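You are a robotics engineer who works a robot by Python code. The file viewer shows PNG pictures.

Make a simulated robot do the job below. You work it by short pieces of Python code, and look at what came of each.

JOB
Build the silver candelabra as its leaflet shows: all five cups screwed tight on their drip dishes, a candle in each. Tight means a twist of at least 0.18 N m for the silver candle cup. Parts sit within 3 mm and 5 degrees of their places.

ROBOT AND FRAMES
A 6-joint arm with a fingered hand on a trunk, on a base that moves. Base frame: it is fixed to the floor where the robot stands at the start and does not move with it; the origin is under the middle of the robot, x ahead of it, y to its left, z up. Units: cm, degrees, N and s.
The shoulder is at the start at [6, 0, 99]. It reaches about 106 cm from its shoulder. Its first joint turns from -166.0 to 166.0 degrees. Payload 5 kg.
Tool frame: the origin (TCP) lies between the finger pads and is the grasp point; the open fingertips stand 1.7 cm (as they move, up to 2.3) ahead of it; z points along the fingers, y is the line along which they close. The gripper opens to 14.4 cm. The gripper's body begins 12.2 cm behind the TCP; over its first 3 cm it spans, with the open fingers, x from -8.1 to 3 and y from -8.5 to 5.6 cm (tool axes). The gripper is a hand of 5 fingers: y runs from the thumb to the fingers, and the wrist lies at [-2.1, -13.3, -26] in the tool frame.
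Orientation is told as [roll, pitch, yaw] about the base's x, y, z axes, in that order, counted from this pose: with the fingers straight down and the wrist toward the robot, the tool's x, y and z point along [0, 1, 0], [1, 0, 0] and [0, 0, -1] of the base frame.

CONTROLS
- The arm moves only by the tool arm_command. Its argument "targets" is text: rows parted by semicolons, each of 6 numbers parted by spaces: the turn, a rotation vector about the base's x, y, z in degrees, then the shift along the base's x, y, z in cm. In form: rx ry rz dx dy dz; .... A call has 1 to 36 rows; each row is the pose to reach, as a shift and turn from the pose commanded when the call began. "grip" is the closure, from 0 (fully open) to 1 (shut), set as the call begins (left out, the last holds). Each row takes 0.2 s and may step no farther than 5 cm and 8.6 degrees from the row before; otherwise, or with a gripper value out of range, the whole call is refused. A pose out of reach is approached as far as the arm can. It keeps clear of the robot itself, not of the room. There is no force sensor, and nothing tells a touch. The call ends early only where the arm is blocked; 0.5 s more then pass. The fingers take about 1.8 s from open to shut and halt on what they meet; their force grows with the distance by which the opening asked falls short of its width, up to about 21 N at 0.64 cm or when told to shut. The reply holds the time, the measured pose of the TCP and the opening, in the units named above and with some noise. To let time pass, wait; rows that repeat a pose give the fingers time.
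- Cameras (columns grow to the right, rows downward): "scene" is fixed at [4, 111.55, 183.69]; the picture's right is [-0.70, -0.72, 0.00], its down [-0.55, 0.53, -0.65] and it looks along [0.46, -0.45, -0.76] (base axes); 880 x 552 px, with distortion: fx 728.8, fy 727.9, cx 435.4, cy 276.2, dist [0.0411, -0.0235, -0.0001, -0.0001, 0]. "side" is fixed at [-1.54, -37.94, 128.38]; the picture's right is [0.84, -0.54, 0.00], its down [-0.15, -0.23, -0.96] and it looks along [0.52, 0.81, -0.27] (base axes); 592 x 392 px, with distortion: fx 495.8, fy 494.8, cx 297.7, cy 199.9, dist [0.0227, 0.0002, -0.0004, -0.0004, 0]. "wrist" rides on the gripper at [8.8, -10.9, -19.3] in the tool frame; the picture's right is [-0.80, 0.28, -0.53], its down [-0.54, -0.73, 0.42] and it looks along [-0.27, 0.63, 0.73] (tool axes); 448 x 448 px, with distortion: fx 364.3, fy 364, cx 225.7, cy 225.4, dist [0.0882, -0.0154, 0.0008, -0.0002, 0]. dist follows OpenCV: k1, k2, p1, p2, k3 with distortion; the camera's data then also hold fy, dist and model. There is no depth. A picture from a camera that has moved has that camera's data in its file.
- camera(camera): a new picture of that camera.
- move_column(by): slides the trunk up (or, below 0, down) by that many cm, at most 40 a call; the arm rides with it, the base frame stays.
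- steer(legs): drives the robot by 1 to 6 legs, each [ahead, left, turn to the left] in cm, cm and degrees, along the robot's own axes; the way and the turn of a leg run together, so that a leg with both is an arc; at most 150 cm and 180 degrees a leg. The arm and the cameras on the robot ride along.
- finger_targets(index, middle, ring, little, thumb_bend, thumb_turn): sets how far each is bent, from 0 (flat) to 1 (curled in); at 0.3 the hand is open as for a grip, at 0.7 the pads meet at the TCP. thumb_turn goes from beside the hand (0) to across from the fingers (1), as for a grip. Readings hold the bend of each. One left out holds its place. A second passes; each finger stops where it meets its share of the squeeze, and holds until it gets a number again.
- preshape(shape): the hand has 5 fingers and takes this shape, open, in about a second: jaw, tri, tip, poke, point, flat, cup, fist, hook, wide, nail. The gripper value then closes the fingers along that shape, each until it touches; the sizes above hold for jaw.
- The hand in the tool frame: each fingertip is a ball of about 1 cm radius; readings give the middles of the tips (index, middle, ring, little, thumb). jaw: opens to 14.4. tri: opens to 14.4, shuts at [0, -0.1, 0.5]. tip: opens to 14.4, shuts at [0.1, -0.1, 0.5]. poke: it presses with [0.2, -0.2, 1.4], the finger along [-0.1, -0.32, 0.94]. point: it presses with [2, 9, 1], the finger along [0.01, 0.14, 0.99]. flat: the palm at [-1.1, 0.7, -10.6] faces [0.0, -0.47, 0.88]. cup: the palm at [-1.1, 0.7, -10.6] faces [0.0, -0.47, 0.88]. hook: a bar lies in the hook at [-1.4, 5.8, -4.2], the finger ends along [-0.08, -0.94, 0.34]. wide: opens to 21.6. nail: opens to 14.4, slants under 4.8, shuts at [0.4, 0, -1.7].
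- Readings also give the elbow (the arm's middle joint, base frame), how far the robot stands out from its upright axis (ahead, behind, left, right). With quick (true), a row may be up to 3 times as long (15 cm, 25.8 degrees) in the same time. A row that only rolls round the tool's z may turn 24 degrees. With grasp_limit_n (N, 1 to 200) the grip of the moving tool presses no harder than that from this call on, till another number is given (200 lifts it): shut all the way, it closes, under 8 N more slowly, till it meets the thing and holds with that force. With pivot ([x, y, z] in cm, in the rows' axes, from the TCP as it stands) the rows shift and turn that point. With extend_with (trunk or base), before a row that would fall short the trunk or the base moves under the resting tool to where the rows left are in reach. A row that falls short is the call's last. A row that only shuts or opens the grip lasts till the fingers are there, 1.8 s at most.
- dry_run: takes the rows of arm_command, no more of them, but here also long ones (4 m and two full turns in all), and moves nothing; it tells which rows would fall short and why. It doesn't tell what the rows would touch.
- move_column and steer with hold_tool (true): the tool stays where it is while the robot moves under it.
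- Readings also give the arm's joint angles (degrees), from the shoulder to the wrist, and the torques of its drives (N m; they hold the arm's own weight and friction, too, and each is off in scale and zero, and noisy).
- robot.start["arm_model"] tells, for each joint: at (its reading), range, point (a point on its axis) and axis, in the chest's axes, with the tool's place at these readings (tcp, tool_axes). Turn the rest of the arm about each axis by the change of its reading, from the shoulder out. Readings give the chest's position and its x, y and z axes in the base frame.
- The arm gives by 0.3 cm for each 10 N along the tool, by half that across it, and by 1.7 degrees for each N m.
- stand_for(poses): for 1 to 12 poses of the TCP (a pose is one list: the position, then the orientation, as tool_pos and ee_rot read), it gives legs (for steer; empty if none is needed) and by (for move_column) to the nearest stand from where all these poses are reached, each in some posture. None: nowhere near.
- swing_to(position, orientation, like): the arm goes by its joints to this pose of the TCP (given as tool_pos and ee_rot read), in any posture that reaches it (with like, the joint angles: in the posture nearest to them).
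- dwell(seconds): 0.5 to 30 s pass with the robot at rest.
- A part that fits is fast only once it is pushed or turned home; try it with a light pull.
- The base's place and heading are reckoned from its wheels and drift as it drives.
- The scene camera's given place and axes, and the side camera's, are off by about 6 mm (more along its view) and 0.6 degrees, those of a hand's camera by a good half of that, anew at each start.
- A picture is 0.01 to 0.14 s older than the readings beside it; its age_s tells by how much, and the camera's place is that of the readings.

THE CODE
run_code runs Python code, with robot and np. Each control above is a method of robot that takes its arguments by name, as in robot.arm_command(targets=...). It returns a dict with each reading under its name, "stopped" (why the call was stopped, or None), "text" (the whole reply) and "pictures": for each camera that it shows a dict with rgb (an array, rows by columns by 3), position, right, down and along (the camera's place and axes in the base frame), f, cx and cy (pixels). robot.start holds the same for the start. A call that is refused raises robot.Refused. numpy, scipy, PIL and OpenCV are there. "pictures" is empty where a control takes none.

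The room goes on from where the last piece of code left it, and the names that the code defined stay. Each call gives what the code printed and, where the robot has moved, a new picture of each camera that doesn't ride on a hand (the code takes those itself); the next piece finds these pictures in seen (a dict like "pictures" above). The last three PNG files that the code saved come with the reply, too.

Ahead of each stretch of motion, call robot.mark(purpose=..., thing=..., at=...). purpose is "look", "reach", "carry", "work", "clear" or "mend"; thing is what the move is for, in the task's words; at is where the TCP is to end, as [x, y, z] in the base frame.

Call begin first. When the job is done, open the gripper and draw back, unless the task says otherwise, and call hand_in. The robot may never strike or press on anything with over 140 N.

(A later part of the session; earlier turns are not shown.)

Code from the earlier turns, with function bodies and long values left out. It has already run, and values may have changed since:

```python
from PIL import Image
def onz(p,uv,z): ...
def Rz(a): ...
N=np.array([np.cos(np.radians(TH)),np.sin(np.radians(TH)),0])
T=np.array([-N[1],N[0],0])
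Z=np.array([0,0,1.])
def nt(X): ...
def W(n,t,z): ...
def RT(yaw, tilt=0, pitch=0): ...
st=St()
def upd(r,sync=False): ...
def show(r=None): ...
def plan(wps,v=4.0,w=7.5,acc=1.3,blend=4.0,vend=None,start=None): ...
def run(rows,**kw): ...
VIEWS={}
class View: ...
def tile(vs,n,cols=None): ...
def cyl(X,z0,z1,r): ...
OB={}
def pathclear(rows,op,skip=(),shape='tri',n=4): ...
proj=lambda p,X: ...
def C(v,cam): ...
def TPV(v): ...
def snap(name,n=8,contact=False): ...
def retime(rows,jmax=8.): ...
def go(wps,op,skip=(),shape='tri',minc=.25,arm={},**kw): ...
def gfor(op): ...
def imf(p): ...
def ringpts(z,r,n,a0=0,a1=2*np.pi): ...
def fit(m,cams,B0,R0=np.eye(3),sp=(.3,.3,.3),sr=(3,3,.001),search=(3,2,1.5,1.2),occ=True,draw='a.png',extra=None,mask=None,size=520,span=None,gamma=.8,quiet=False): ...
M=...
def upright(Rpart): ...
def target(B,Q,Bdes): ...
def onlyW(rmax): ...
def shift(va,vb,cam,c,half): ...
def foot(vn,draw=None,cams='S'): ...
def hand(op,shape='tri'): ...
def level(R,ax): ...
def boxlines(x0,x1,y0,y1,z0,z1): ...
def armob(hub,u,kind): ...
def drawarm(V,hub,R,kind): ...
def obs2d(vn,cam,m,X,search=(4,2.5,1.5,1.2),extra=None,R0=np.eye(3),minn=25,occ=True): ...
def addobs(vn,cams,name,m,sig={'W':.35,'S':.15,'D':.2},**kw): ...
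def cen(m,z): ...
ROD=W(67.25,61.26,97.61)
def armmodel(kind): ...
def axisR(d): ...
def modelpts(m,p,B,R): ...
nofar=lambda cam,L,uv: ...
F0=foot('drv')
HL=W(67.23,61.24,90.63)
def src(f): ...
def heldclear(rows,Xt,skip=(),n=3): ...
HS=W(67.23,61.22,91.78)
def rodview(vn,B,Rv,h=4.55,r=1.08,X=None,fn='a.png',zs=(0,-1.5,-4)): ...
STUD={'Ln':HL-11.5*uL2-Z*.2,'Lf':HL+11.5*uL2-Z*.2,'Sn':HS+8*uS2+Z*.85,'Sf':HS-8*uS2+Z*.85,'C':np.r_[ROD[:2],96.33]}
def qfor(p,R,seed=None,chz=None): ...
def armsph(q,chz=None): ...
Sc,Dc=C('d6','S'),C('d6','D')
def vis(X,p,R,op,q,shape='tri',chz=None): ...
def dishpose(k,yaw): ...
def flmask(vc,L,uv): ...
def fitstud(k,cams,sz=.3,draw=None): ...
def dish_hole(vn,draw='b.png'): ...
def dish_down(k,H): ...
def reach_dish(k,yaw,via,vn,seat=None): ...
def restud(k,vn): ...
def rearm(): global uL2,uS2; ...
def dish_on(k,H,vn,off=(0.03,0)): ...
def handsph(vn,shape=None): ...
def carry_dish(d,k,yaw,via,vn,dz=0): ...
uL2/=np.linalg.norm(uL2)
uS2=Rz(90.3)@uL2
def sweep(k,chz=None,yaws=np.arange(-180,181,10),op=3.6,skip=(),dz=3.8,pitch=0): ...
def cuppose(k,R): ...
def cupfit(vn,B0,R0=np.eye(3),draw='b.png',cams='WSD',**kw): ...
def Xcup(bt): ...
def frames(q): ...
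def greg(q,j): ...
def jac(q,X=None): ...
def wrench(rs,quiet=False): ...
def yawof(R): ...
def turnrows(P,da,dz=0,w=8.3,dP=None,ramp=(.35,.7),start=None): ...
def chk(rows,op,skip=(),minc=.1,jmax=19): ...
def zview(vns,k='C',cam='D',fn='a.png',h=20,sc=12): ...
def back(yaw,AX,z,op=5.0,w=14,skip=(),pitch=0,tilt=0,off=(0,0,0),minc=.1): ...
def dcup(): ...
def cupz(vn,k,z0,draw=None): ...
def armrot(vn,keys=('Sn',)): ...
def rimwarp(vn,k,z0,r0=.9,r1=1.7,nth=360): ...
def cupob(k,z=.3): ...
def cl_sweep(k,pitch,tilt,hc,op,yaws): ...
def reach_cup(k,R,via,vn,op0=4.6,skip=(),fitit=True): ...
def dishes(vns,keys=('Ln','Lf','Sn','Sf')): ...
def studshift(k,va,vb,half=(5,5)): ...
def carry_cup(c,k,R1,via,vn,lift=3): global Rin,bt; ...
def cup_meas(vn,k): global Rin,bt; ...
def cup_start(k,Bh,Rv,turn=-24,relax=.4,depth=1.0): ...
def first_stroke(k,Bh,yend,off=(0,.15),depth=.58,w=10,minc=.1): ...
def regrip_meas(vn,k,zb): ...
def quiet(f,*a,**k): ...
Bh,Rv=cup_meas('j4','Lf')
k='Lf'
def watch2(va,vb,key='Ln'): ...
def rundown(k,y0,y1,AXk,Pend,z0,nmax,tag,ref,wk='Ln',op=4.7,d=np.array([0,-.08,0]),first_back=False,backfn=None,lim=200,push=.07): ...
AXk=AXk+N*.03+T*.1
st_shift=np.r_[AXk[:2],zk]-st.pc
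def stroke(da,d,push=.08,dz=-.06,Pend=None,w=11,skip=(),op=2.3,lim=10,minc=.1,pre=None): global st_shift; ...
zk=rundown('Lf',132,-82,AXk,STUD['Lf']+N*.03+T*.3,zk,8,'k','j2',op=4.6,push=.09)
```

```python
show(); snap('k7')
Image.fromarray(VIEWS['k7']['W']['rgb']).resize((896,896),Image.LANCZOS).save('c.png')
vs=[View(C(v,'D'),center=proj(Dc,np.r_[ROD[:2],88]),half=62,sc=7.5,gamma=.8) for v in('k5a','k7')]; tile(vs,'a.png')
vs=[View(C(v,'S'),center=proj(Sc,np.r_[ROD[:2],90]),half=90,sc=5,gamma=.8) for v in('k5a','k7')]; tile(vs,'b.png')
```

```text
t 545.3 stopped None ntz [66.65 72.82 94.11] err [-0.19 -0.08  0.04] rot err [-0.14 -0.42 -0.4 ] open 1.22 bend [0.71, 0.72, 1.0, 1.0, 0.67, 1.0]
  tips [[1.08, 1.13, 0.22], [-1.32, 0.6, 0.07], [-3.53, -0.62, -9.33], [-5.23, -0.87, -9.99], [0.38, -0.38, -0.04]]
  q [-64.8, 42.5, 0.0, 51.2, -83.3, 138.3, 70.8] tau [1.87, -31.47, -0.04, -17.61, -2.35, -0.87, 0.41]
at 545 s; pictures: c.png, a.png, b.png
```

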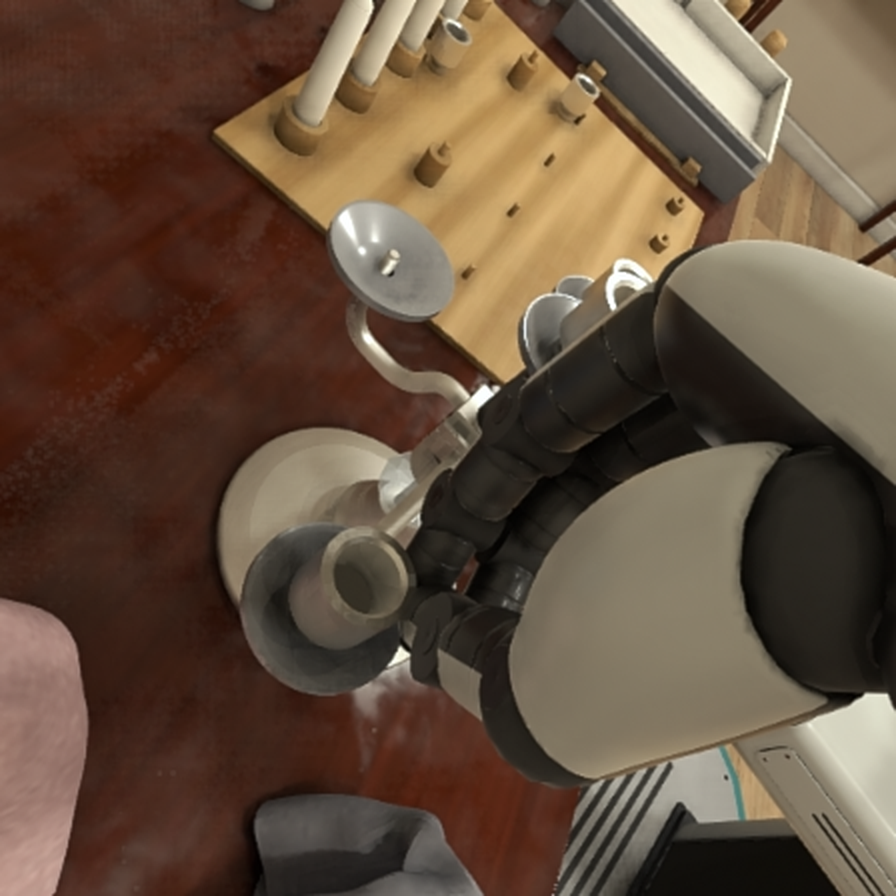

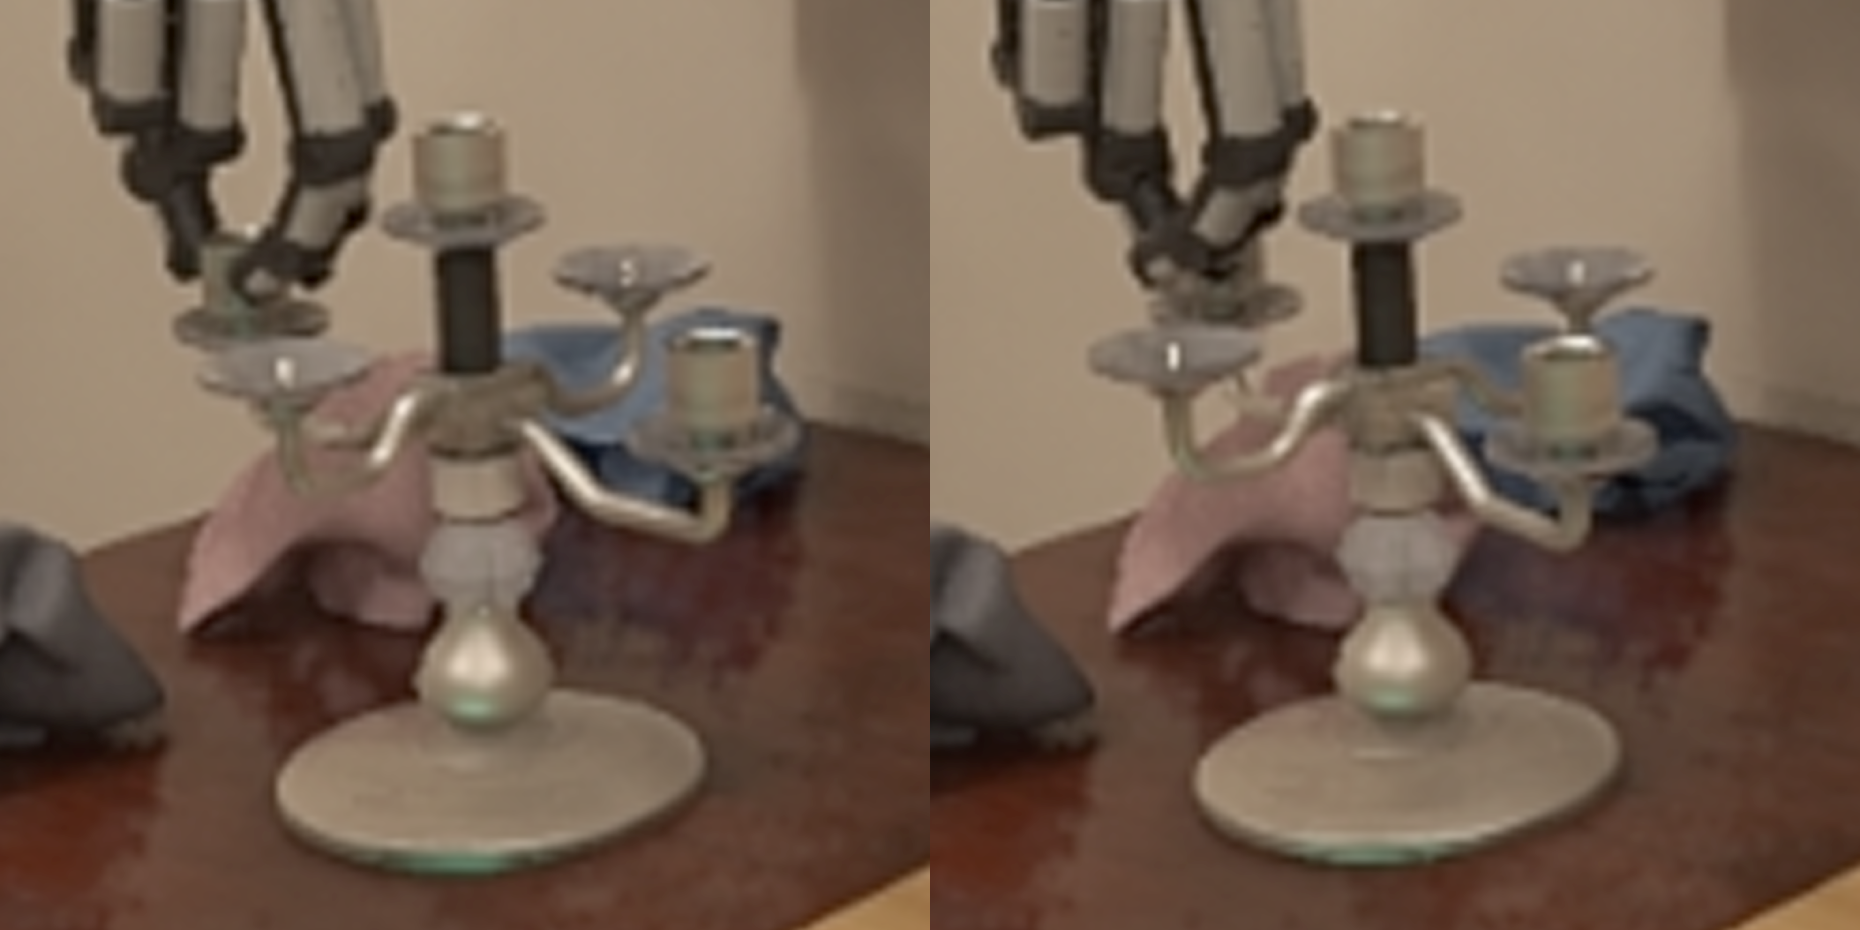

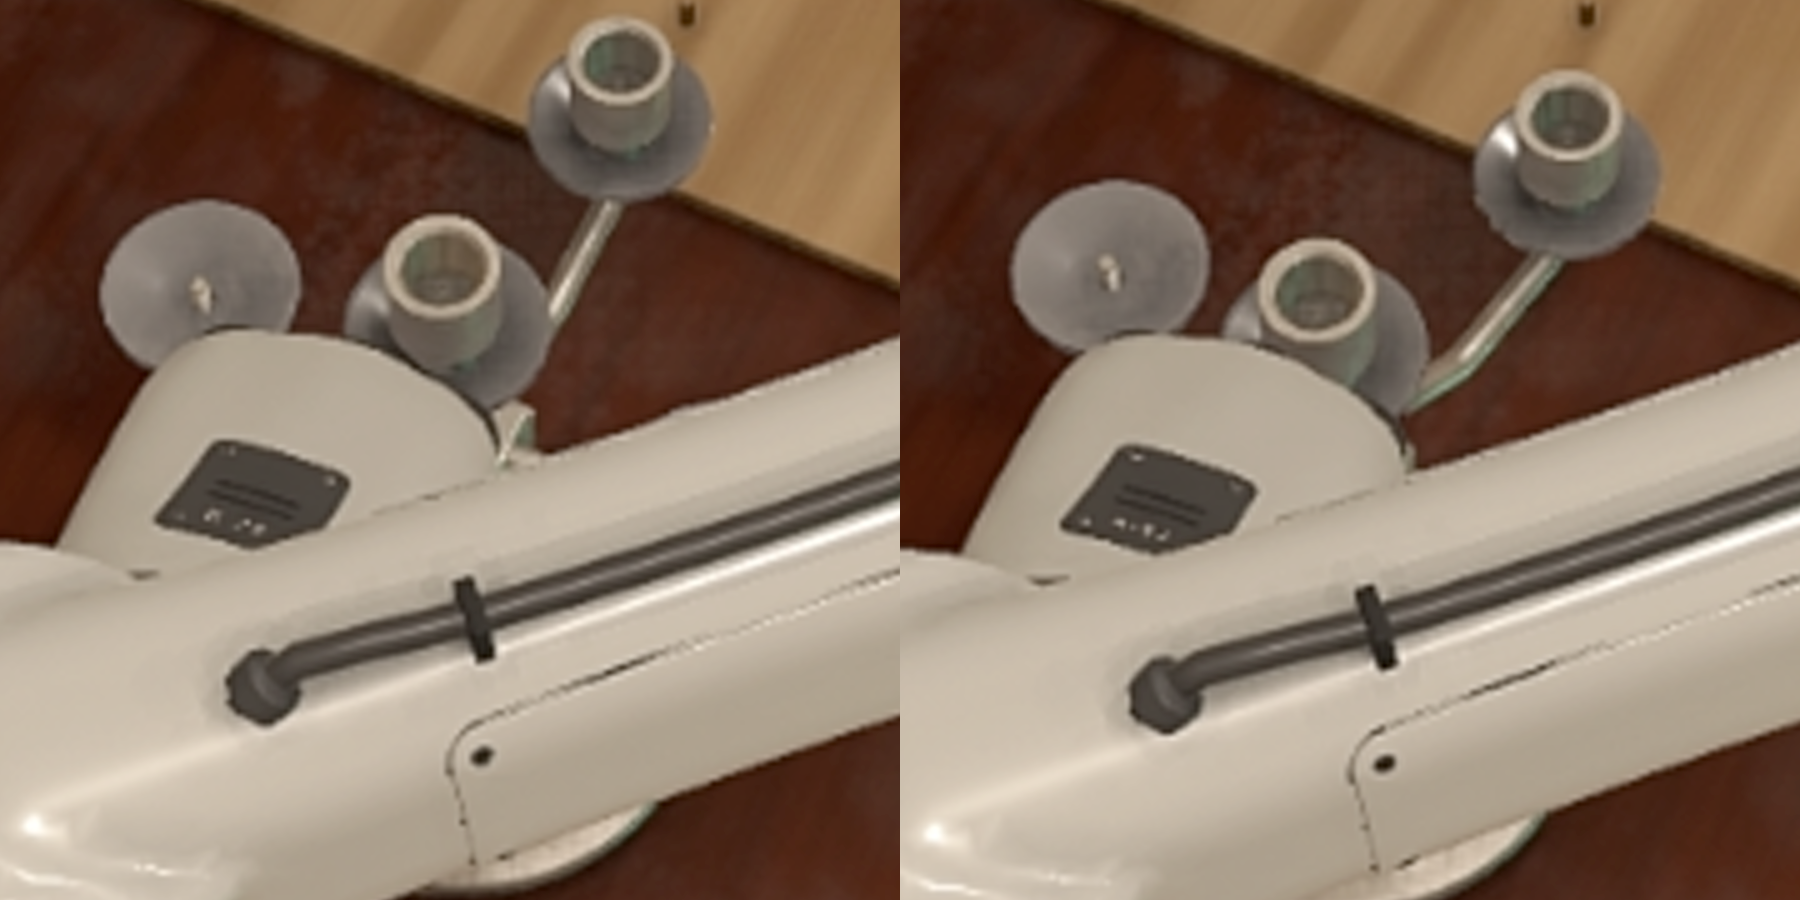

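```python
def pick3(vn,pts):
    pass
Sx=C('k7','S')
def spx(u,v): c=proj(Sc,np.r_[ROD[:2],90]); return c+(np.array([u-900,v])-450)/5
Xc=onz(Sx,spx(1318,290),100.37); Xl=onz(Sx,spx(1568,118),94.63); Xs=onz(Sx,spx(1110,268),93.77)
print(nt(Xc),nt(Xl),nt(Xs))
Bc,Rc_=cupfit('k7',np.r_[Xc[:2],96.52],cams='SD',draw='a.png')
Bl,Rl_=cupfit('k7',np.r_[Xl[:2],90.8],cams='SD',draw='b.png')
Bsf,_=fit(M['dish'],[('k7','S'),('k7','D'),('k7','W')],np.r_[Xs[:2],93.77],draw=None)
u=(Bc-Bl); u[2]=0; print(np.linalg.norm(u)); u/=np.linalg.norm(u); print('arm angle',np.degrees(np.arctan2(-u@N,u@T)))
Bf_,Rf_=fit(M['cup'],[('k7','W')],np.r_[(Bc+11.5*u)[:2],90.78],sp=(.5,.5,.01),sr=(.5,.5,.001),search=(6,4,2,1.2),draw='c.png',span=1.3)
tp,R=TPV('k7'); print(R.T@(Bf_-tp))
```

```text
[ 67.3   62.27 100.37] [65.31 51.09 94.63] [75.02 60.96 93.77]
fit ntz [67.56 62.13 96.46] axis(n,t deg) [-0.59  0.04] yaw 0.0 sd [0.05 0.07 0.03 1.1  0.83 0.  ] bias [0.12 0.06] npts [88, 56]
fit ntz [65.54 50.83 90.76] axis(n,t deg) [-0.11  0.12] yaw -0.0 sd [0.04 0.05 0.03 0.77 0.75 0.  ] bias [0.13 0.03] npts [102, 61]
fit ntz [75.23 60.77 93.67] axis(n,t deg) [-2.38 -0.15] yaw -0.0 sd [0.02 0.02 0.02 0.69 0.51 0.  ] bias [ 0.01 -0.05 -0.24] npts [75, 53, 146]
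11.482968217904395
arm angle -10.137130638077352
fit ntz [69.53 74.02 90.78] axis(n,t deg) [-0.12 -8.43] yaw 0.0 sd [0.03 0.02 0.01 0.45 0.54 0.  ] bias [-0.22] npts [202]
[ 2.93 -0.83  3.38]
at 545 s; pictures: a.png, b.png, c.png
```

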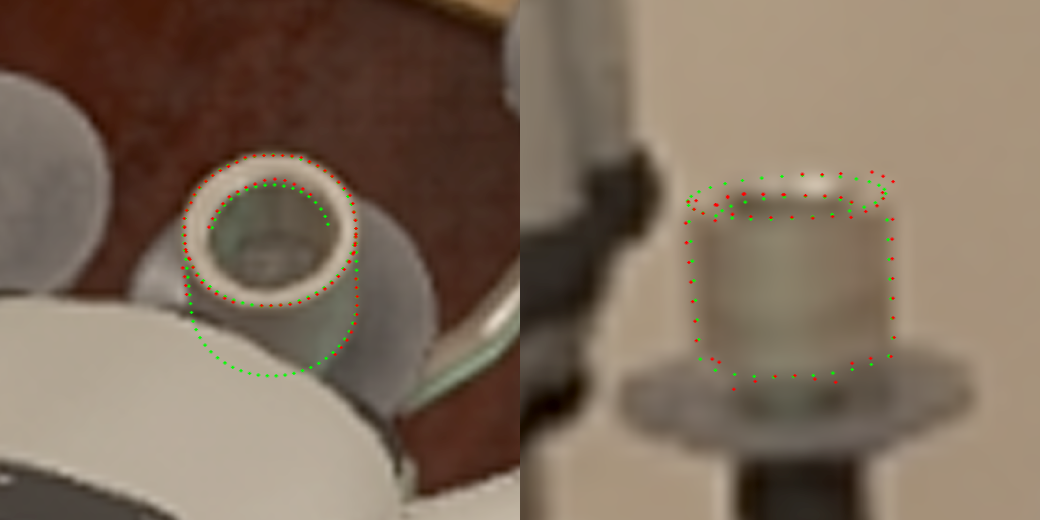

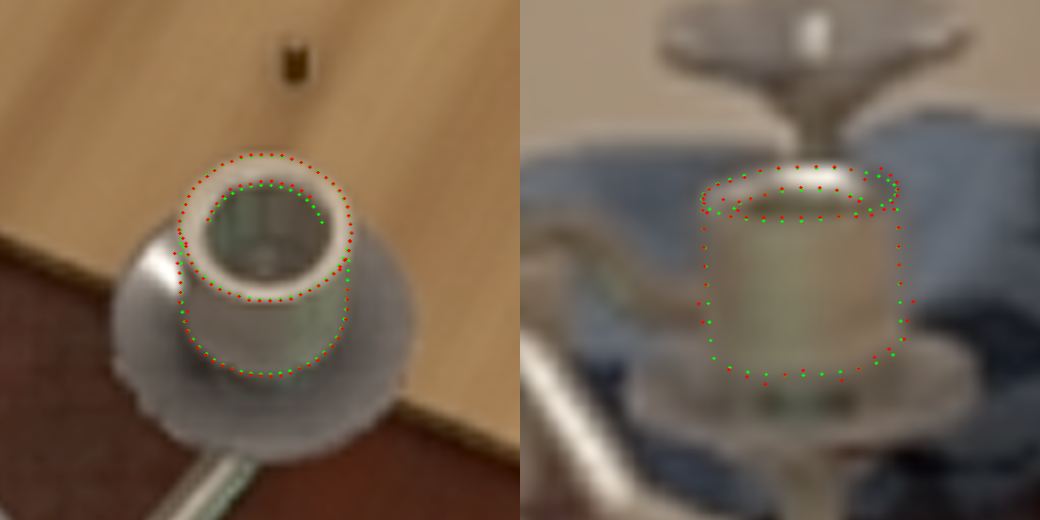

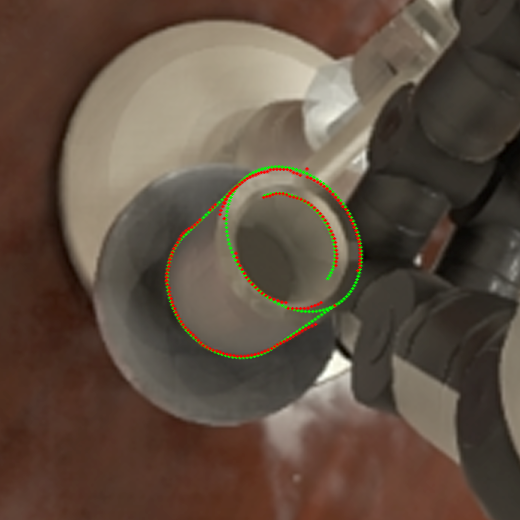

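```python
Xp=np.r_[(Bc+11.5*u)[:2],90.76]; print(nt(Xp))
vs=[]
for vn,X in(('k7',Xp),('k5a',STUD['Lf']+Z*.35)):
    V=View(C(vn,'W'),center=proj(C(vn,'W'),X+Z*2),half=60,sc=7.5,gamma=.6)
    V.circ(X+Z*3.85,1.54); V.circ(X+Z*1.3,1.5); V.circ(X+Z*.83,2.81,(255,0,0)); vs.append(V)
tile(vs,'a.png')
V=View(C('k7','D'),center=proj(Dc,Xp+Z*1.5),half=22,sc=18,gamma=.7); V.circ(Xp+Z*3.85,1.54); V.circ(Xp+Z*1.3,1.5); V.circ(Xp+Z*.83,2.81,(255,0,0)); tile([V],'b.png')
```

```text
[69.59 73.45 90.76]
at 545 s; pictures: a.png, b.png
```

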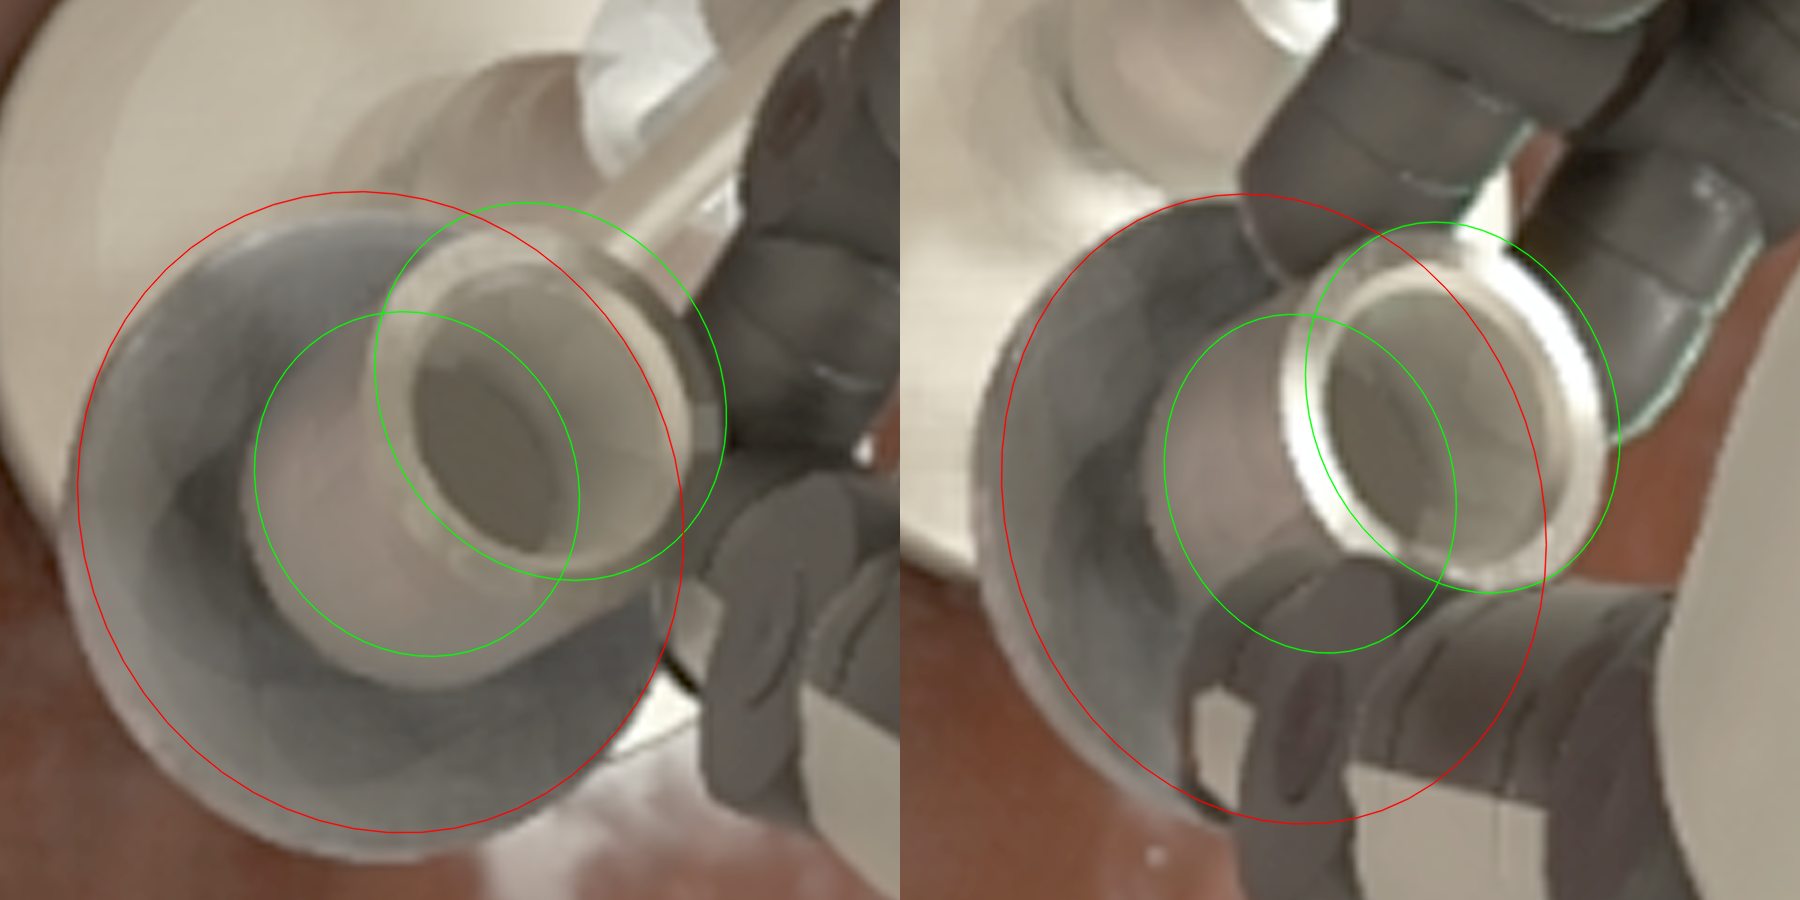

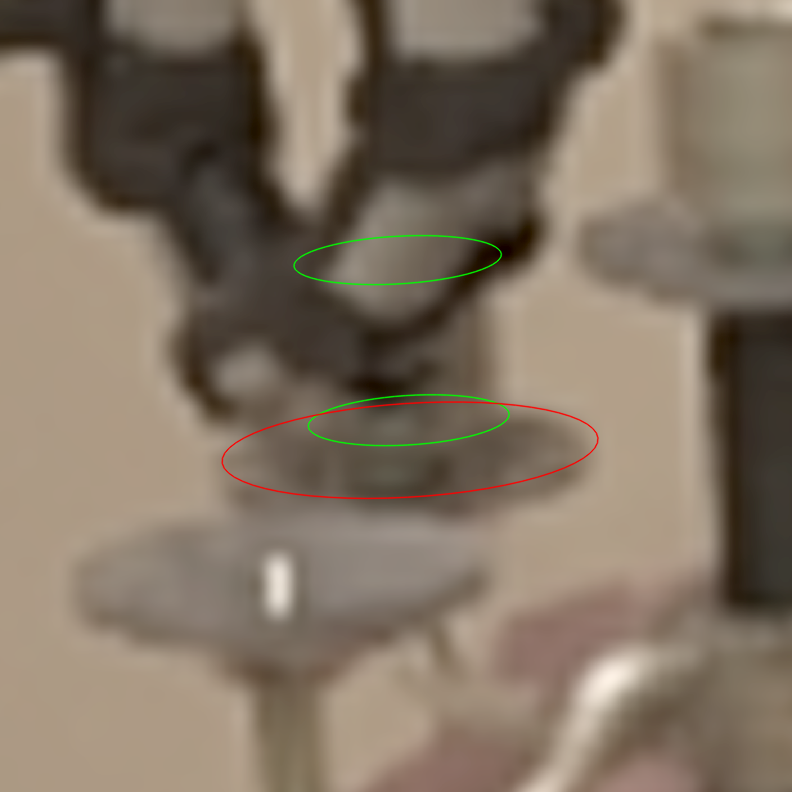

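```python
done=['C','Ln','Lf']
def setpose(cen,angd):
    global HL,HS,uL2,uS2,ROD
    uL2=Rz(angd)@T; uS2=Rz(90.2)@uL2; c=np.r_[cen[:2],0]
    HL=c+Z*90.63; HS=c+Z*91.78; ROD=c+Z*97.55
    STUD.update(C=c+Z*96.22,Ln=c-11.5*uL2+Z*90.46,Lf=c+11.5*uL2+Z*90.46,Sn=c+8*uS2+Z*92.64,Sf=c-8*uS2+Z*92.64)
    rearm(); OB['sleeve']=[cyl(c,91.78,96.3,1.1)]; OB['rod']=[cyl(c,77,97.55,.34)]
    OB['stack']=[cyl(c,77,78.7,7.45),cyl(c,78.7,81.4,2.4),cyl(c,78.7,89.4,2.0)]
    for k in STUD:
        OB['dish'+k]=[cyl(STUD[k],STUD[k][2]+.7,STUD[k][2]+1.15,2.82),cyl(STUD[k],STUD[k][2],STUD[k][2]+.7,1.9)]
        if k in done: OB['c'+k]=cupob(k)
setpose(W(67.57,62.19,0),-10.1)
X=STUD['Lf']+T*.1; Rg=RT(8); pg=np.r_[X[:2],X[2]+.3+3.45]+T*.18
p0=st.pc-N*.7; p1=p0+Z*3.6
robot.mark(purpose='mend',thing='silver candle cup',at=[float(x) for x in pg])
rows=plan([(p0,st.Rc,.5),(p1,st.Rc)],v=1.6,blend=.4); print(pathclear(rows,.3)); run(rows)
rows=retime(plan([(pg+Z*3.6,Rg),(pg+Z*1.5,Rg,1.2)],blend=1.2)); chk(rows,4.7,jmax=11); run(rows,grip=gfor(4.7))
snap('l1'); tp,R=TPV('l1')
B,Rv=cupfit('l1',STUD['Lf']+Z*.3); print(R.T@(B-tp))
Bc,_=cupfit('l1',STUD['C']+Z*.3,cams='SD',draw=None); Bl,_=cupfit('l1',STUD['Ln']+Z*.3,cams='SD',draw=None)
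```

```text
[(-0.07, 'cLf', 'indextip', 0), (1.05, 'dishLf', 'indextip', 0), (1.47, 'dishC', 'middle', 0), (1.91, 'L', 'indextip', 0)]
t 546.8 stopped None ntz [66.22 72.77 97.66] err [ 0.07 -0.12 -0.01] rot err [-0.09 -0.11 -0.1 ] open 0.0 bend [0.71, 0.71, 0.97, 0.98, 0.7, 1.0]
  tips [[1.22, 0.71, 0.47], [-1.3, 0.56, 0.46], [-3.48, -1.01, -8.16], [-5.06, -1.13, -9.07], [0.1, -0.47, 0.28]]
  q [-65.1, 42.2, 0.0, 46.6, -90.7, 147.2, 61.3] tau [0.5, -31.31, -0.22, -16.85, -1.97, -0.57, 0.27]
rows 18 qmin [-66.29  13.84   0.    46.6  -90.7   51.67  27.88] qmax [-57.42  42.2    0.    91.14 -38.81 147.2   65.93] maxstep 7.6 err 0.01
  clear [(1.03, 'cLf', 'thumbtip', 17), (1.28, 'cC', 'middle', 2), (1.38, 'dishC', 'middle', 2)]
t 551.1 stopped None ntz [69.63 73.62 95.61] err [ 0.04 -0.18 -0.1 ] rot err [-0.01  0.1  -0.2 ] open 4.62 bend [0.57, 0.57, 0.95, 0.96, 0.57, 1.0]
  tips [[1.17, 3.32, 0.61], [-1.2, 3.34, 0.5], [-3.49, -1.08, -7.83], [-5.29, -1.12, -8.83], [-0.02, -3.45, 0.39]]
  q [-57.1, 14.0, 0.0, 91.3, -38.6, 51.6, 29.2] tau [0.19, -25.2, -0.02, -20.1, -1.13, -1.48, 0.34]
fit ntz [69.15 73.78 90.87] axis(n,t deg) [ 6.53 -4.32] yaw -0.0 sd [0.03 0.03 0.04 0.55 0.5  0.  ] bias [-0.07 -0.2  -0.01] npts [199, 111, 45]
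[ 0.18 -0.46  4.81]
fit ntz [67.54 62.18 96.46] axis(n,t deg) [0.96 0.91] yaw -0.0 sd [0.13 0.28 0.08 2.09 1.68 0.  ] bias [0.   0.06] npts [0, 59]
fit ntz [65.56 50.83 90.77] axis(n,t deg) [ 0.23 -0.04] yaw -0.0 sd [0.14 0.27 0.09 1.67 1.65 0.  ] bias [0.   0.01] npts [0, 63]
at 551 s; pictures: scene, side, b.png
```

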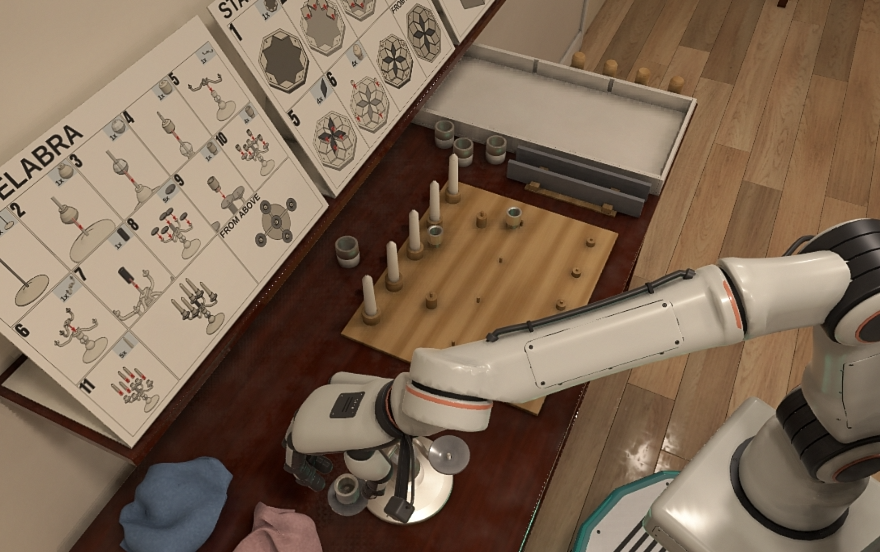

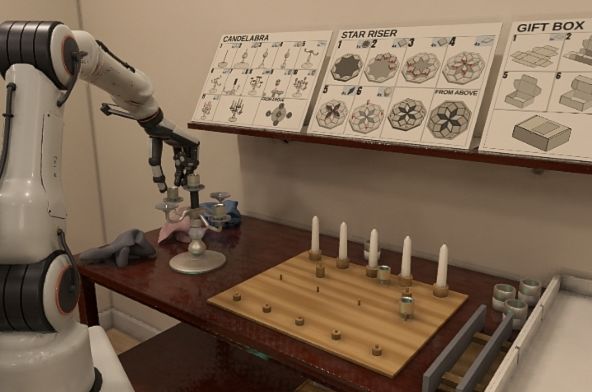

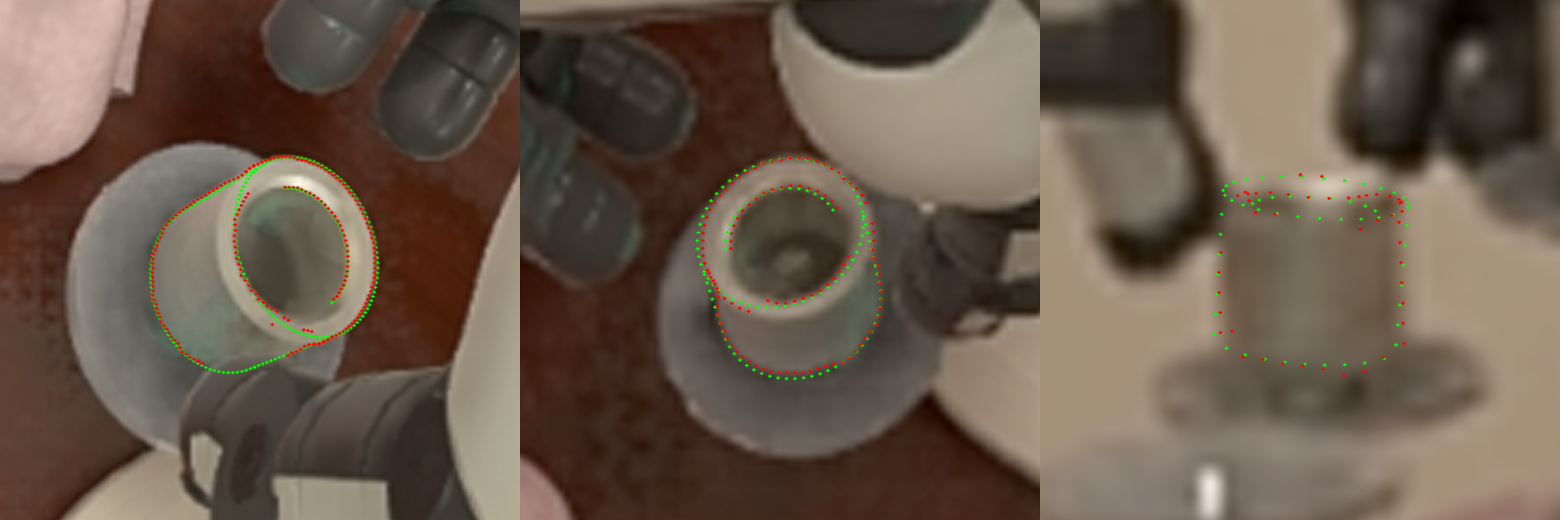

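```python
B,Rv=cupfit('l1',W(69.3,73.62,90.76),sr=(.01,.01,.001),draw=None); B,Rv=cupfit('l1',B,sr=(2,2,.001)); print(R.T@(B-tp))
Bd,_=fit(M['dishW'],[('l1',c) for c in 'WSD'],B+Z*.83,sr=(1,1,.001),draw='a.png',extra=np.array([[*B[:2],B[2]+zz,1.6] for zz in(1.5,2.2,3,3.5)]))
```

```text
fit ntz [69.4  73.61 90.88] axis(n,t deg) [-0.  0.] yaw -0.0 sd [0.02 0.01 0.04 0.01 0.01 0.  ] bias [0.31 0.09 0.  ] npts [199, 113, 47]
fit ntz [69.42 73.6  90.9 ] axis(n,t deg) [-0.33  0.27] yaw -0.0 sd [0.03 0.03 0.04 0.46 0.39 0.  ] bias [ 0.29  0.09 -0.01] npts [199, 113, 46]
[-0.03 -0.22  4.78]
fit ntz [69.43 73.5  91.6 ] axis(n,t deg) [ 0.26 -0.33] yaw 0.0 sd [0.02 0.01 0.04 0.67 0.69 0.  ] bias [ 0.01 -0.36 -0.07] npts [76, 57, 36]
at 551 s; pictures: b.png, a.png
```

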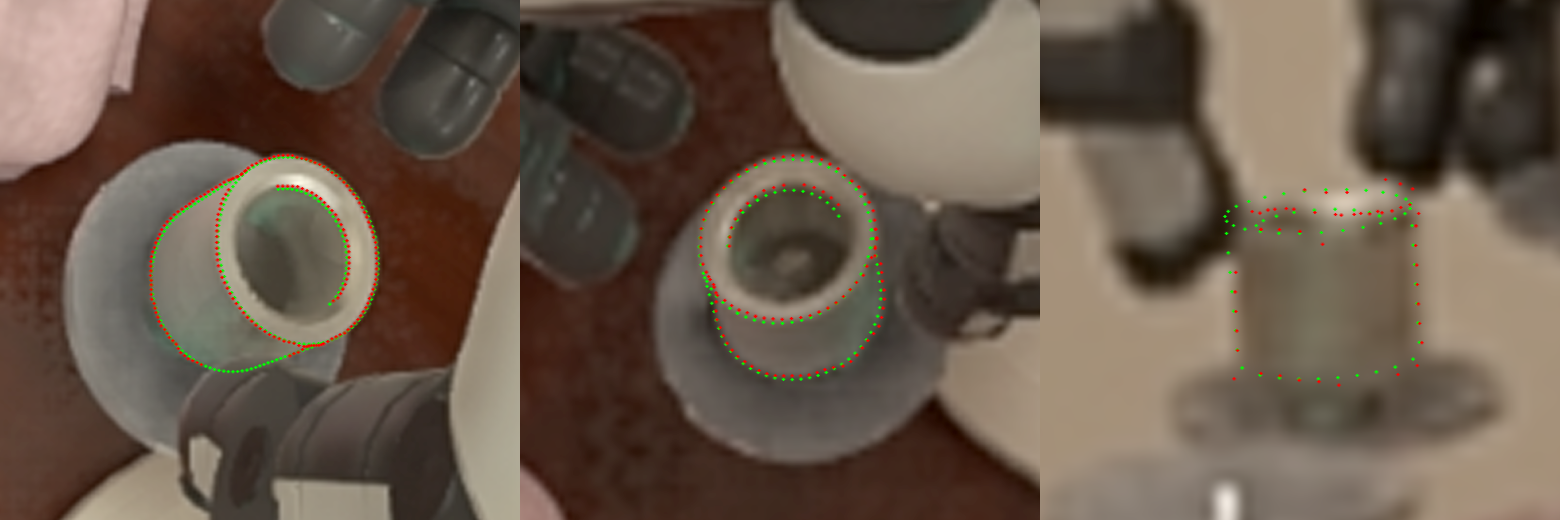

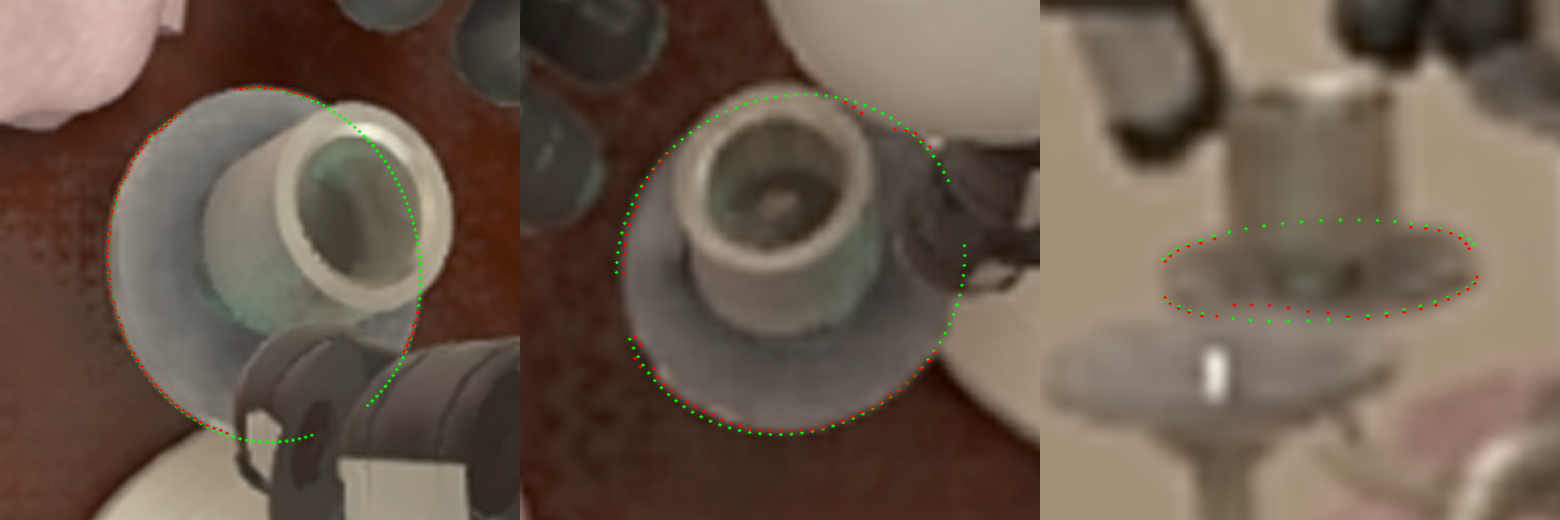

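```python
setpose(W(67.53,62.21,0),-9.7); print({k:nt(v) for k,v in STUD.items()})
dd=R.T@(B-tp); pg=st.pc+R@np.array([dd[0],dd[1]+.06,0]); pg[2]=90.85+3.45
robot.mark(purpose='work',thing='silver candle cup',at=[float(x) for x in pg])
go([(pg,st.Rc)],4.7,v=.6,minc=.1)
st_shift=np.zeros(3)
w_=stroke(-30,np.array([0,-.08,0]),push=.1,dz=-.01,w=6,lim=12); snap('l2'); print(watch2('l1','l2'),dcup())
```

```text
{'Ln': array([65.59, 50.87, 90.46]), 'Lf': array([69.47, 73.55, 90.46]), 'Sn': array([59.64, 63.53, 92.64]), 'Sf': array([75.42, 60.89, 92.64]), 'C': array([67.53, 62.21, 96.22])}
rows 3 qmin [-57.51  14.     0.    91.3  -39.26  49.66  29.2 ] qmax [-57.1   14.48   0.    92.8  -38.6   51.6   31.34] maxstep 0.9 err 0.01
  clear [(0.85, 'cLf', 'thumbtip', 0), (1.38, 'dishLf', 'middletip', 2), (2.9, 'L', 'thumbtip', 2), (3.4, 'cC', 'little', 2)]
  OK
t 551.9 stopped None ntz [69.53 73.64 94.24] err [ 0.1  -0.1  -0.06] rot err [-0.13  0.18 -0.2 ] open 4.62 bend [0.57, 0.57, 0.95, 0.96, 0.57, 1.0]
  tips [[1.17, 3.32, 0.61], [-1.2, 3.34, 0.5], [-3.49, -1.08, -7.83], [-5.29, -1.12, -8.83], [-0.02, -3.45, 0.39]]
  q [-57.3, 14.3, 0.0, 92.8, -39.0, 49.7, 31.0] tau [0.33, -25.9, -0.05, -20.02, -1.09, -1.41, 0.33]
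rows 10 qmin [-63.16  14.3    0.    83.36 -58.72  49.51  31.  ] qmax [-57.3   21.55   0.    92.91 -39.    74.79  58.3 ] maxstep 5.5 err 0.01
  clear [(-0.27, 'cLf', 'thumbtip', 0), (1.16, 'dishLf', 'middletip', 6), (1.92, 'L', 'thumbtip', 1)]
Traceback (most recent call last):
  File "code152", line 6, in <module>
    w_=stroke(-30,np.array([0,-.08,0]),push=.1,dz=-.01,w=6,lim=12); snap('l2'); print(watch2('l1','l2'),dcup())
  File "code146", line 33, in stroke
    chk(rows,op,skip,minc,jmax=26)
    ~~~^^^^^^^^^^^^^^^^^^^^^^^^^^^
  File "code117", line 17, in chk
    if not ok: raise RuntimeError('guard')
               ^^^^^^^^^^^^^^^^^^^^^^^^^^^
RuntimeError: guard
at 552 s; pictures: scene, side
```

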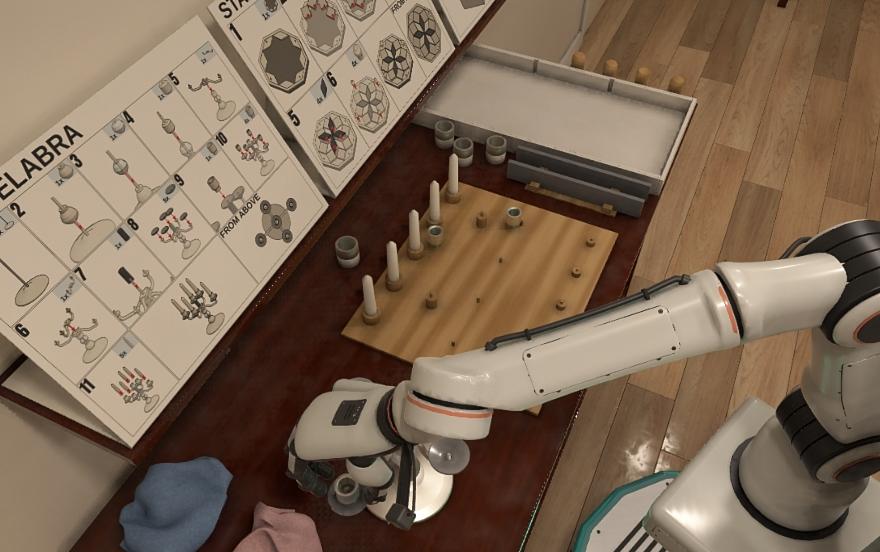

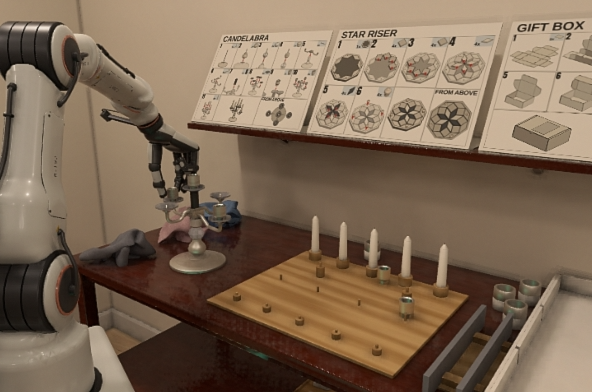

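```python
w_=stroke(-30,np.array([0,-.08,0]),push=.1,dz=-.01,w=6,lim=12,skip=('cLf',)); snap('l2'); print(watch2('l1','l2'),dcup())
```

```text
rows 10 qmin [-63.16  14.3    0.    83.36 -58.72  49.51  31.  ] qmax [-57.3   21.55   0.    92.91 -39.    74.79  58.3 ] maxstep 5.5 err 0.01
  clear [(1.16, 'dishLf', 'middletip', 6), (1.92, 'L', 'thumbtip', 1), (2.16, 'cC', 'little', 9)]
t 555.1 stopped None ntz [69.41 73.76 94.31] err [-0.03  0.06  0.12] rot err [ 0.26 -0.43  0.7 ] open 1.99 bend [0.65, 0.64, 1.0, 1.0, 0.64, 1.0]
  tips [[1.32, 1.77, 0.57], [-1.31, 2.14, 0.46], [-3.51, -0.71, -9.29], [-5.19, -0.84, -9.98], [0.07, -2.2, 0.41]]
  q [-63.0, 20.7, 0.0, 84.3, -58.4, 73.5, 58.5] tau [3.41, -26.11, -0.04, -16.57, -2.43, 0.96, 0.07]
  dtau [ 2.88  0.88  2.49 -0.38  1.73 -0.24] F [-3.  -7.  -0.8] M [-0.02  0.   -0.22] sdFz,Mz 0.5 0.051
[ 0.01  0.02  0.01 -0.01] [0.03 0.04 0.  ]
at 555 s; pictures: scene, side
```

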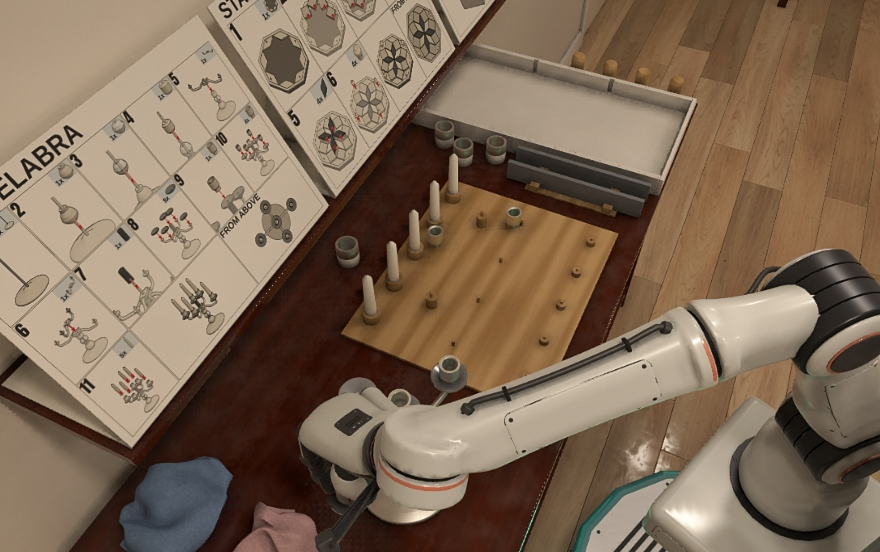

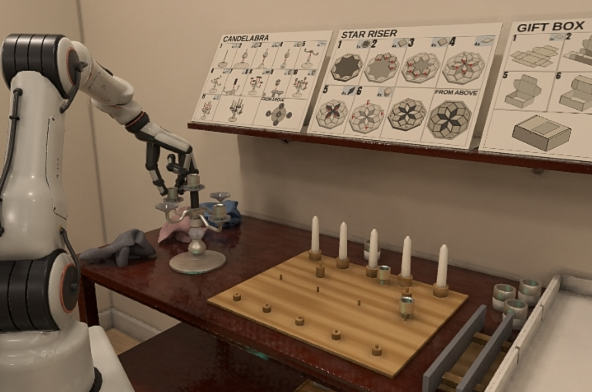

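```python
P=st.pc+st.Rc@np.array([0,-.05,0]); sft=st.Rc[:,0]*.14; s0=(st.pc+sft,st.Rc)
rows=[(st.pc,st.Rc),s0]+turnrows(P+sft,-12,0,w=4,start=s0,ramp=(.6,)); chk(rows,2.2,skip=('cLf',))
run(rows,grip=1.0,grasp_limit_n=200); wrench([st.r]); r0=st.r; upd(robot.dwell(seconds=.5)); w_=wrench([r0,st.r]); snap('l3'); print(watch2('l1','l3'),dcup())
```

```text
rows 6 qmin [-64.43  20.7    0.    76.99 -63.46  73.5   58.24] qmax [-63.    25.98   0.    84.3  -58.4   86.67  63.61] maxstep 3.7 err 0.01
  clear [(1.16, 'dishLf', 'middletip', 0), (1.88, 'L', 'middletip', 5), (2.07, 'cC', 'little', 4)]
t 556.6 stopped None ntz [69.53 73.87 94.39] err [0.05 0.06 0.2 ] rot err [ 0.31 -0.08  1.  ] open 2.02 bend [0.66, 0.64, 1.0, 1.0, 0.64, 1.0]
  tips [[1.23, 1.71, 0.46], [-1.31, 2.14, 0.46], [-3.51, -0.71, -9.29], [-5.19, -0.84, -9.98], [-0.15, -2.08, 0.29]]
  q [-64.1, 25.0, 0.0, 77.9, -62.7, 85.0, 63.6] tau [4.75, -28.32, -0.12, -15.17, -2.79, 1.61, 0.04]
  dtau [ 4.22  0.05  3.58 -0.55  2.23 -0.27] F [-4.3 -9.9 -0.5] M [ 0.02  0.   -0.29] sdFz,Mz 0.5 0.051
  dtau [ 4.01  0.48  3.42 -0.49  2.33 -0.26] F [-4.6 -9.8 -0.5] M [-0.01  0.   -0.33] sdFz,Mz 0.3 0.045
[0.04 0.01 0.02 0.  ] [-0.02  0.09  0.  ]
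at 557 s; pictures: scene, side
```

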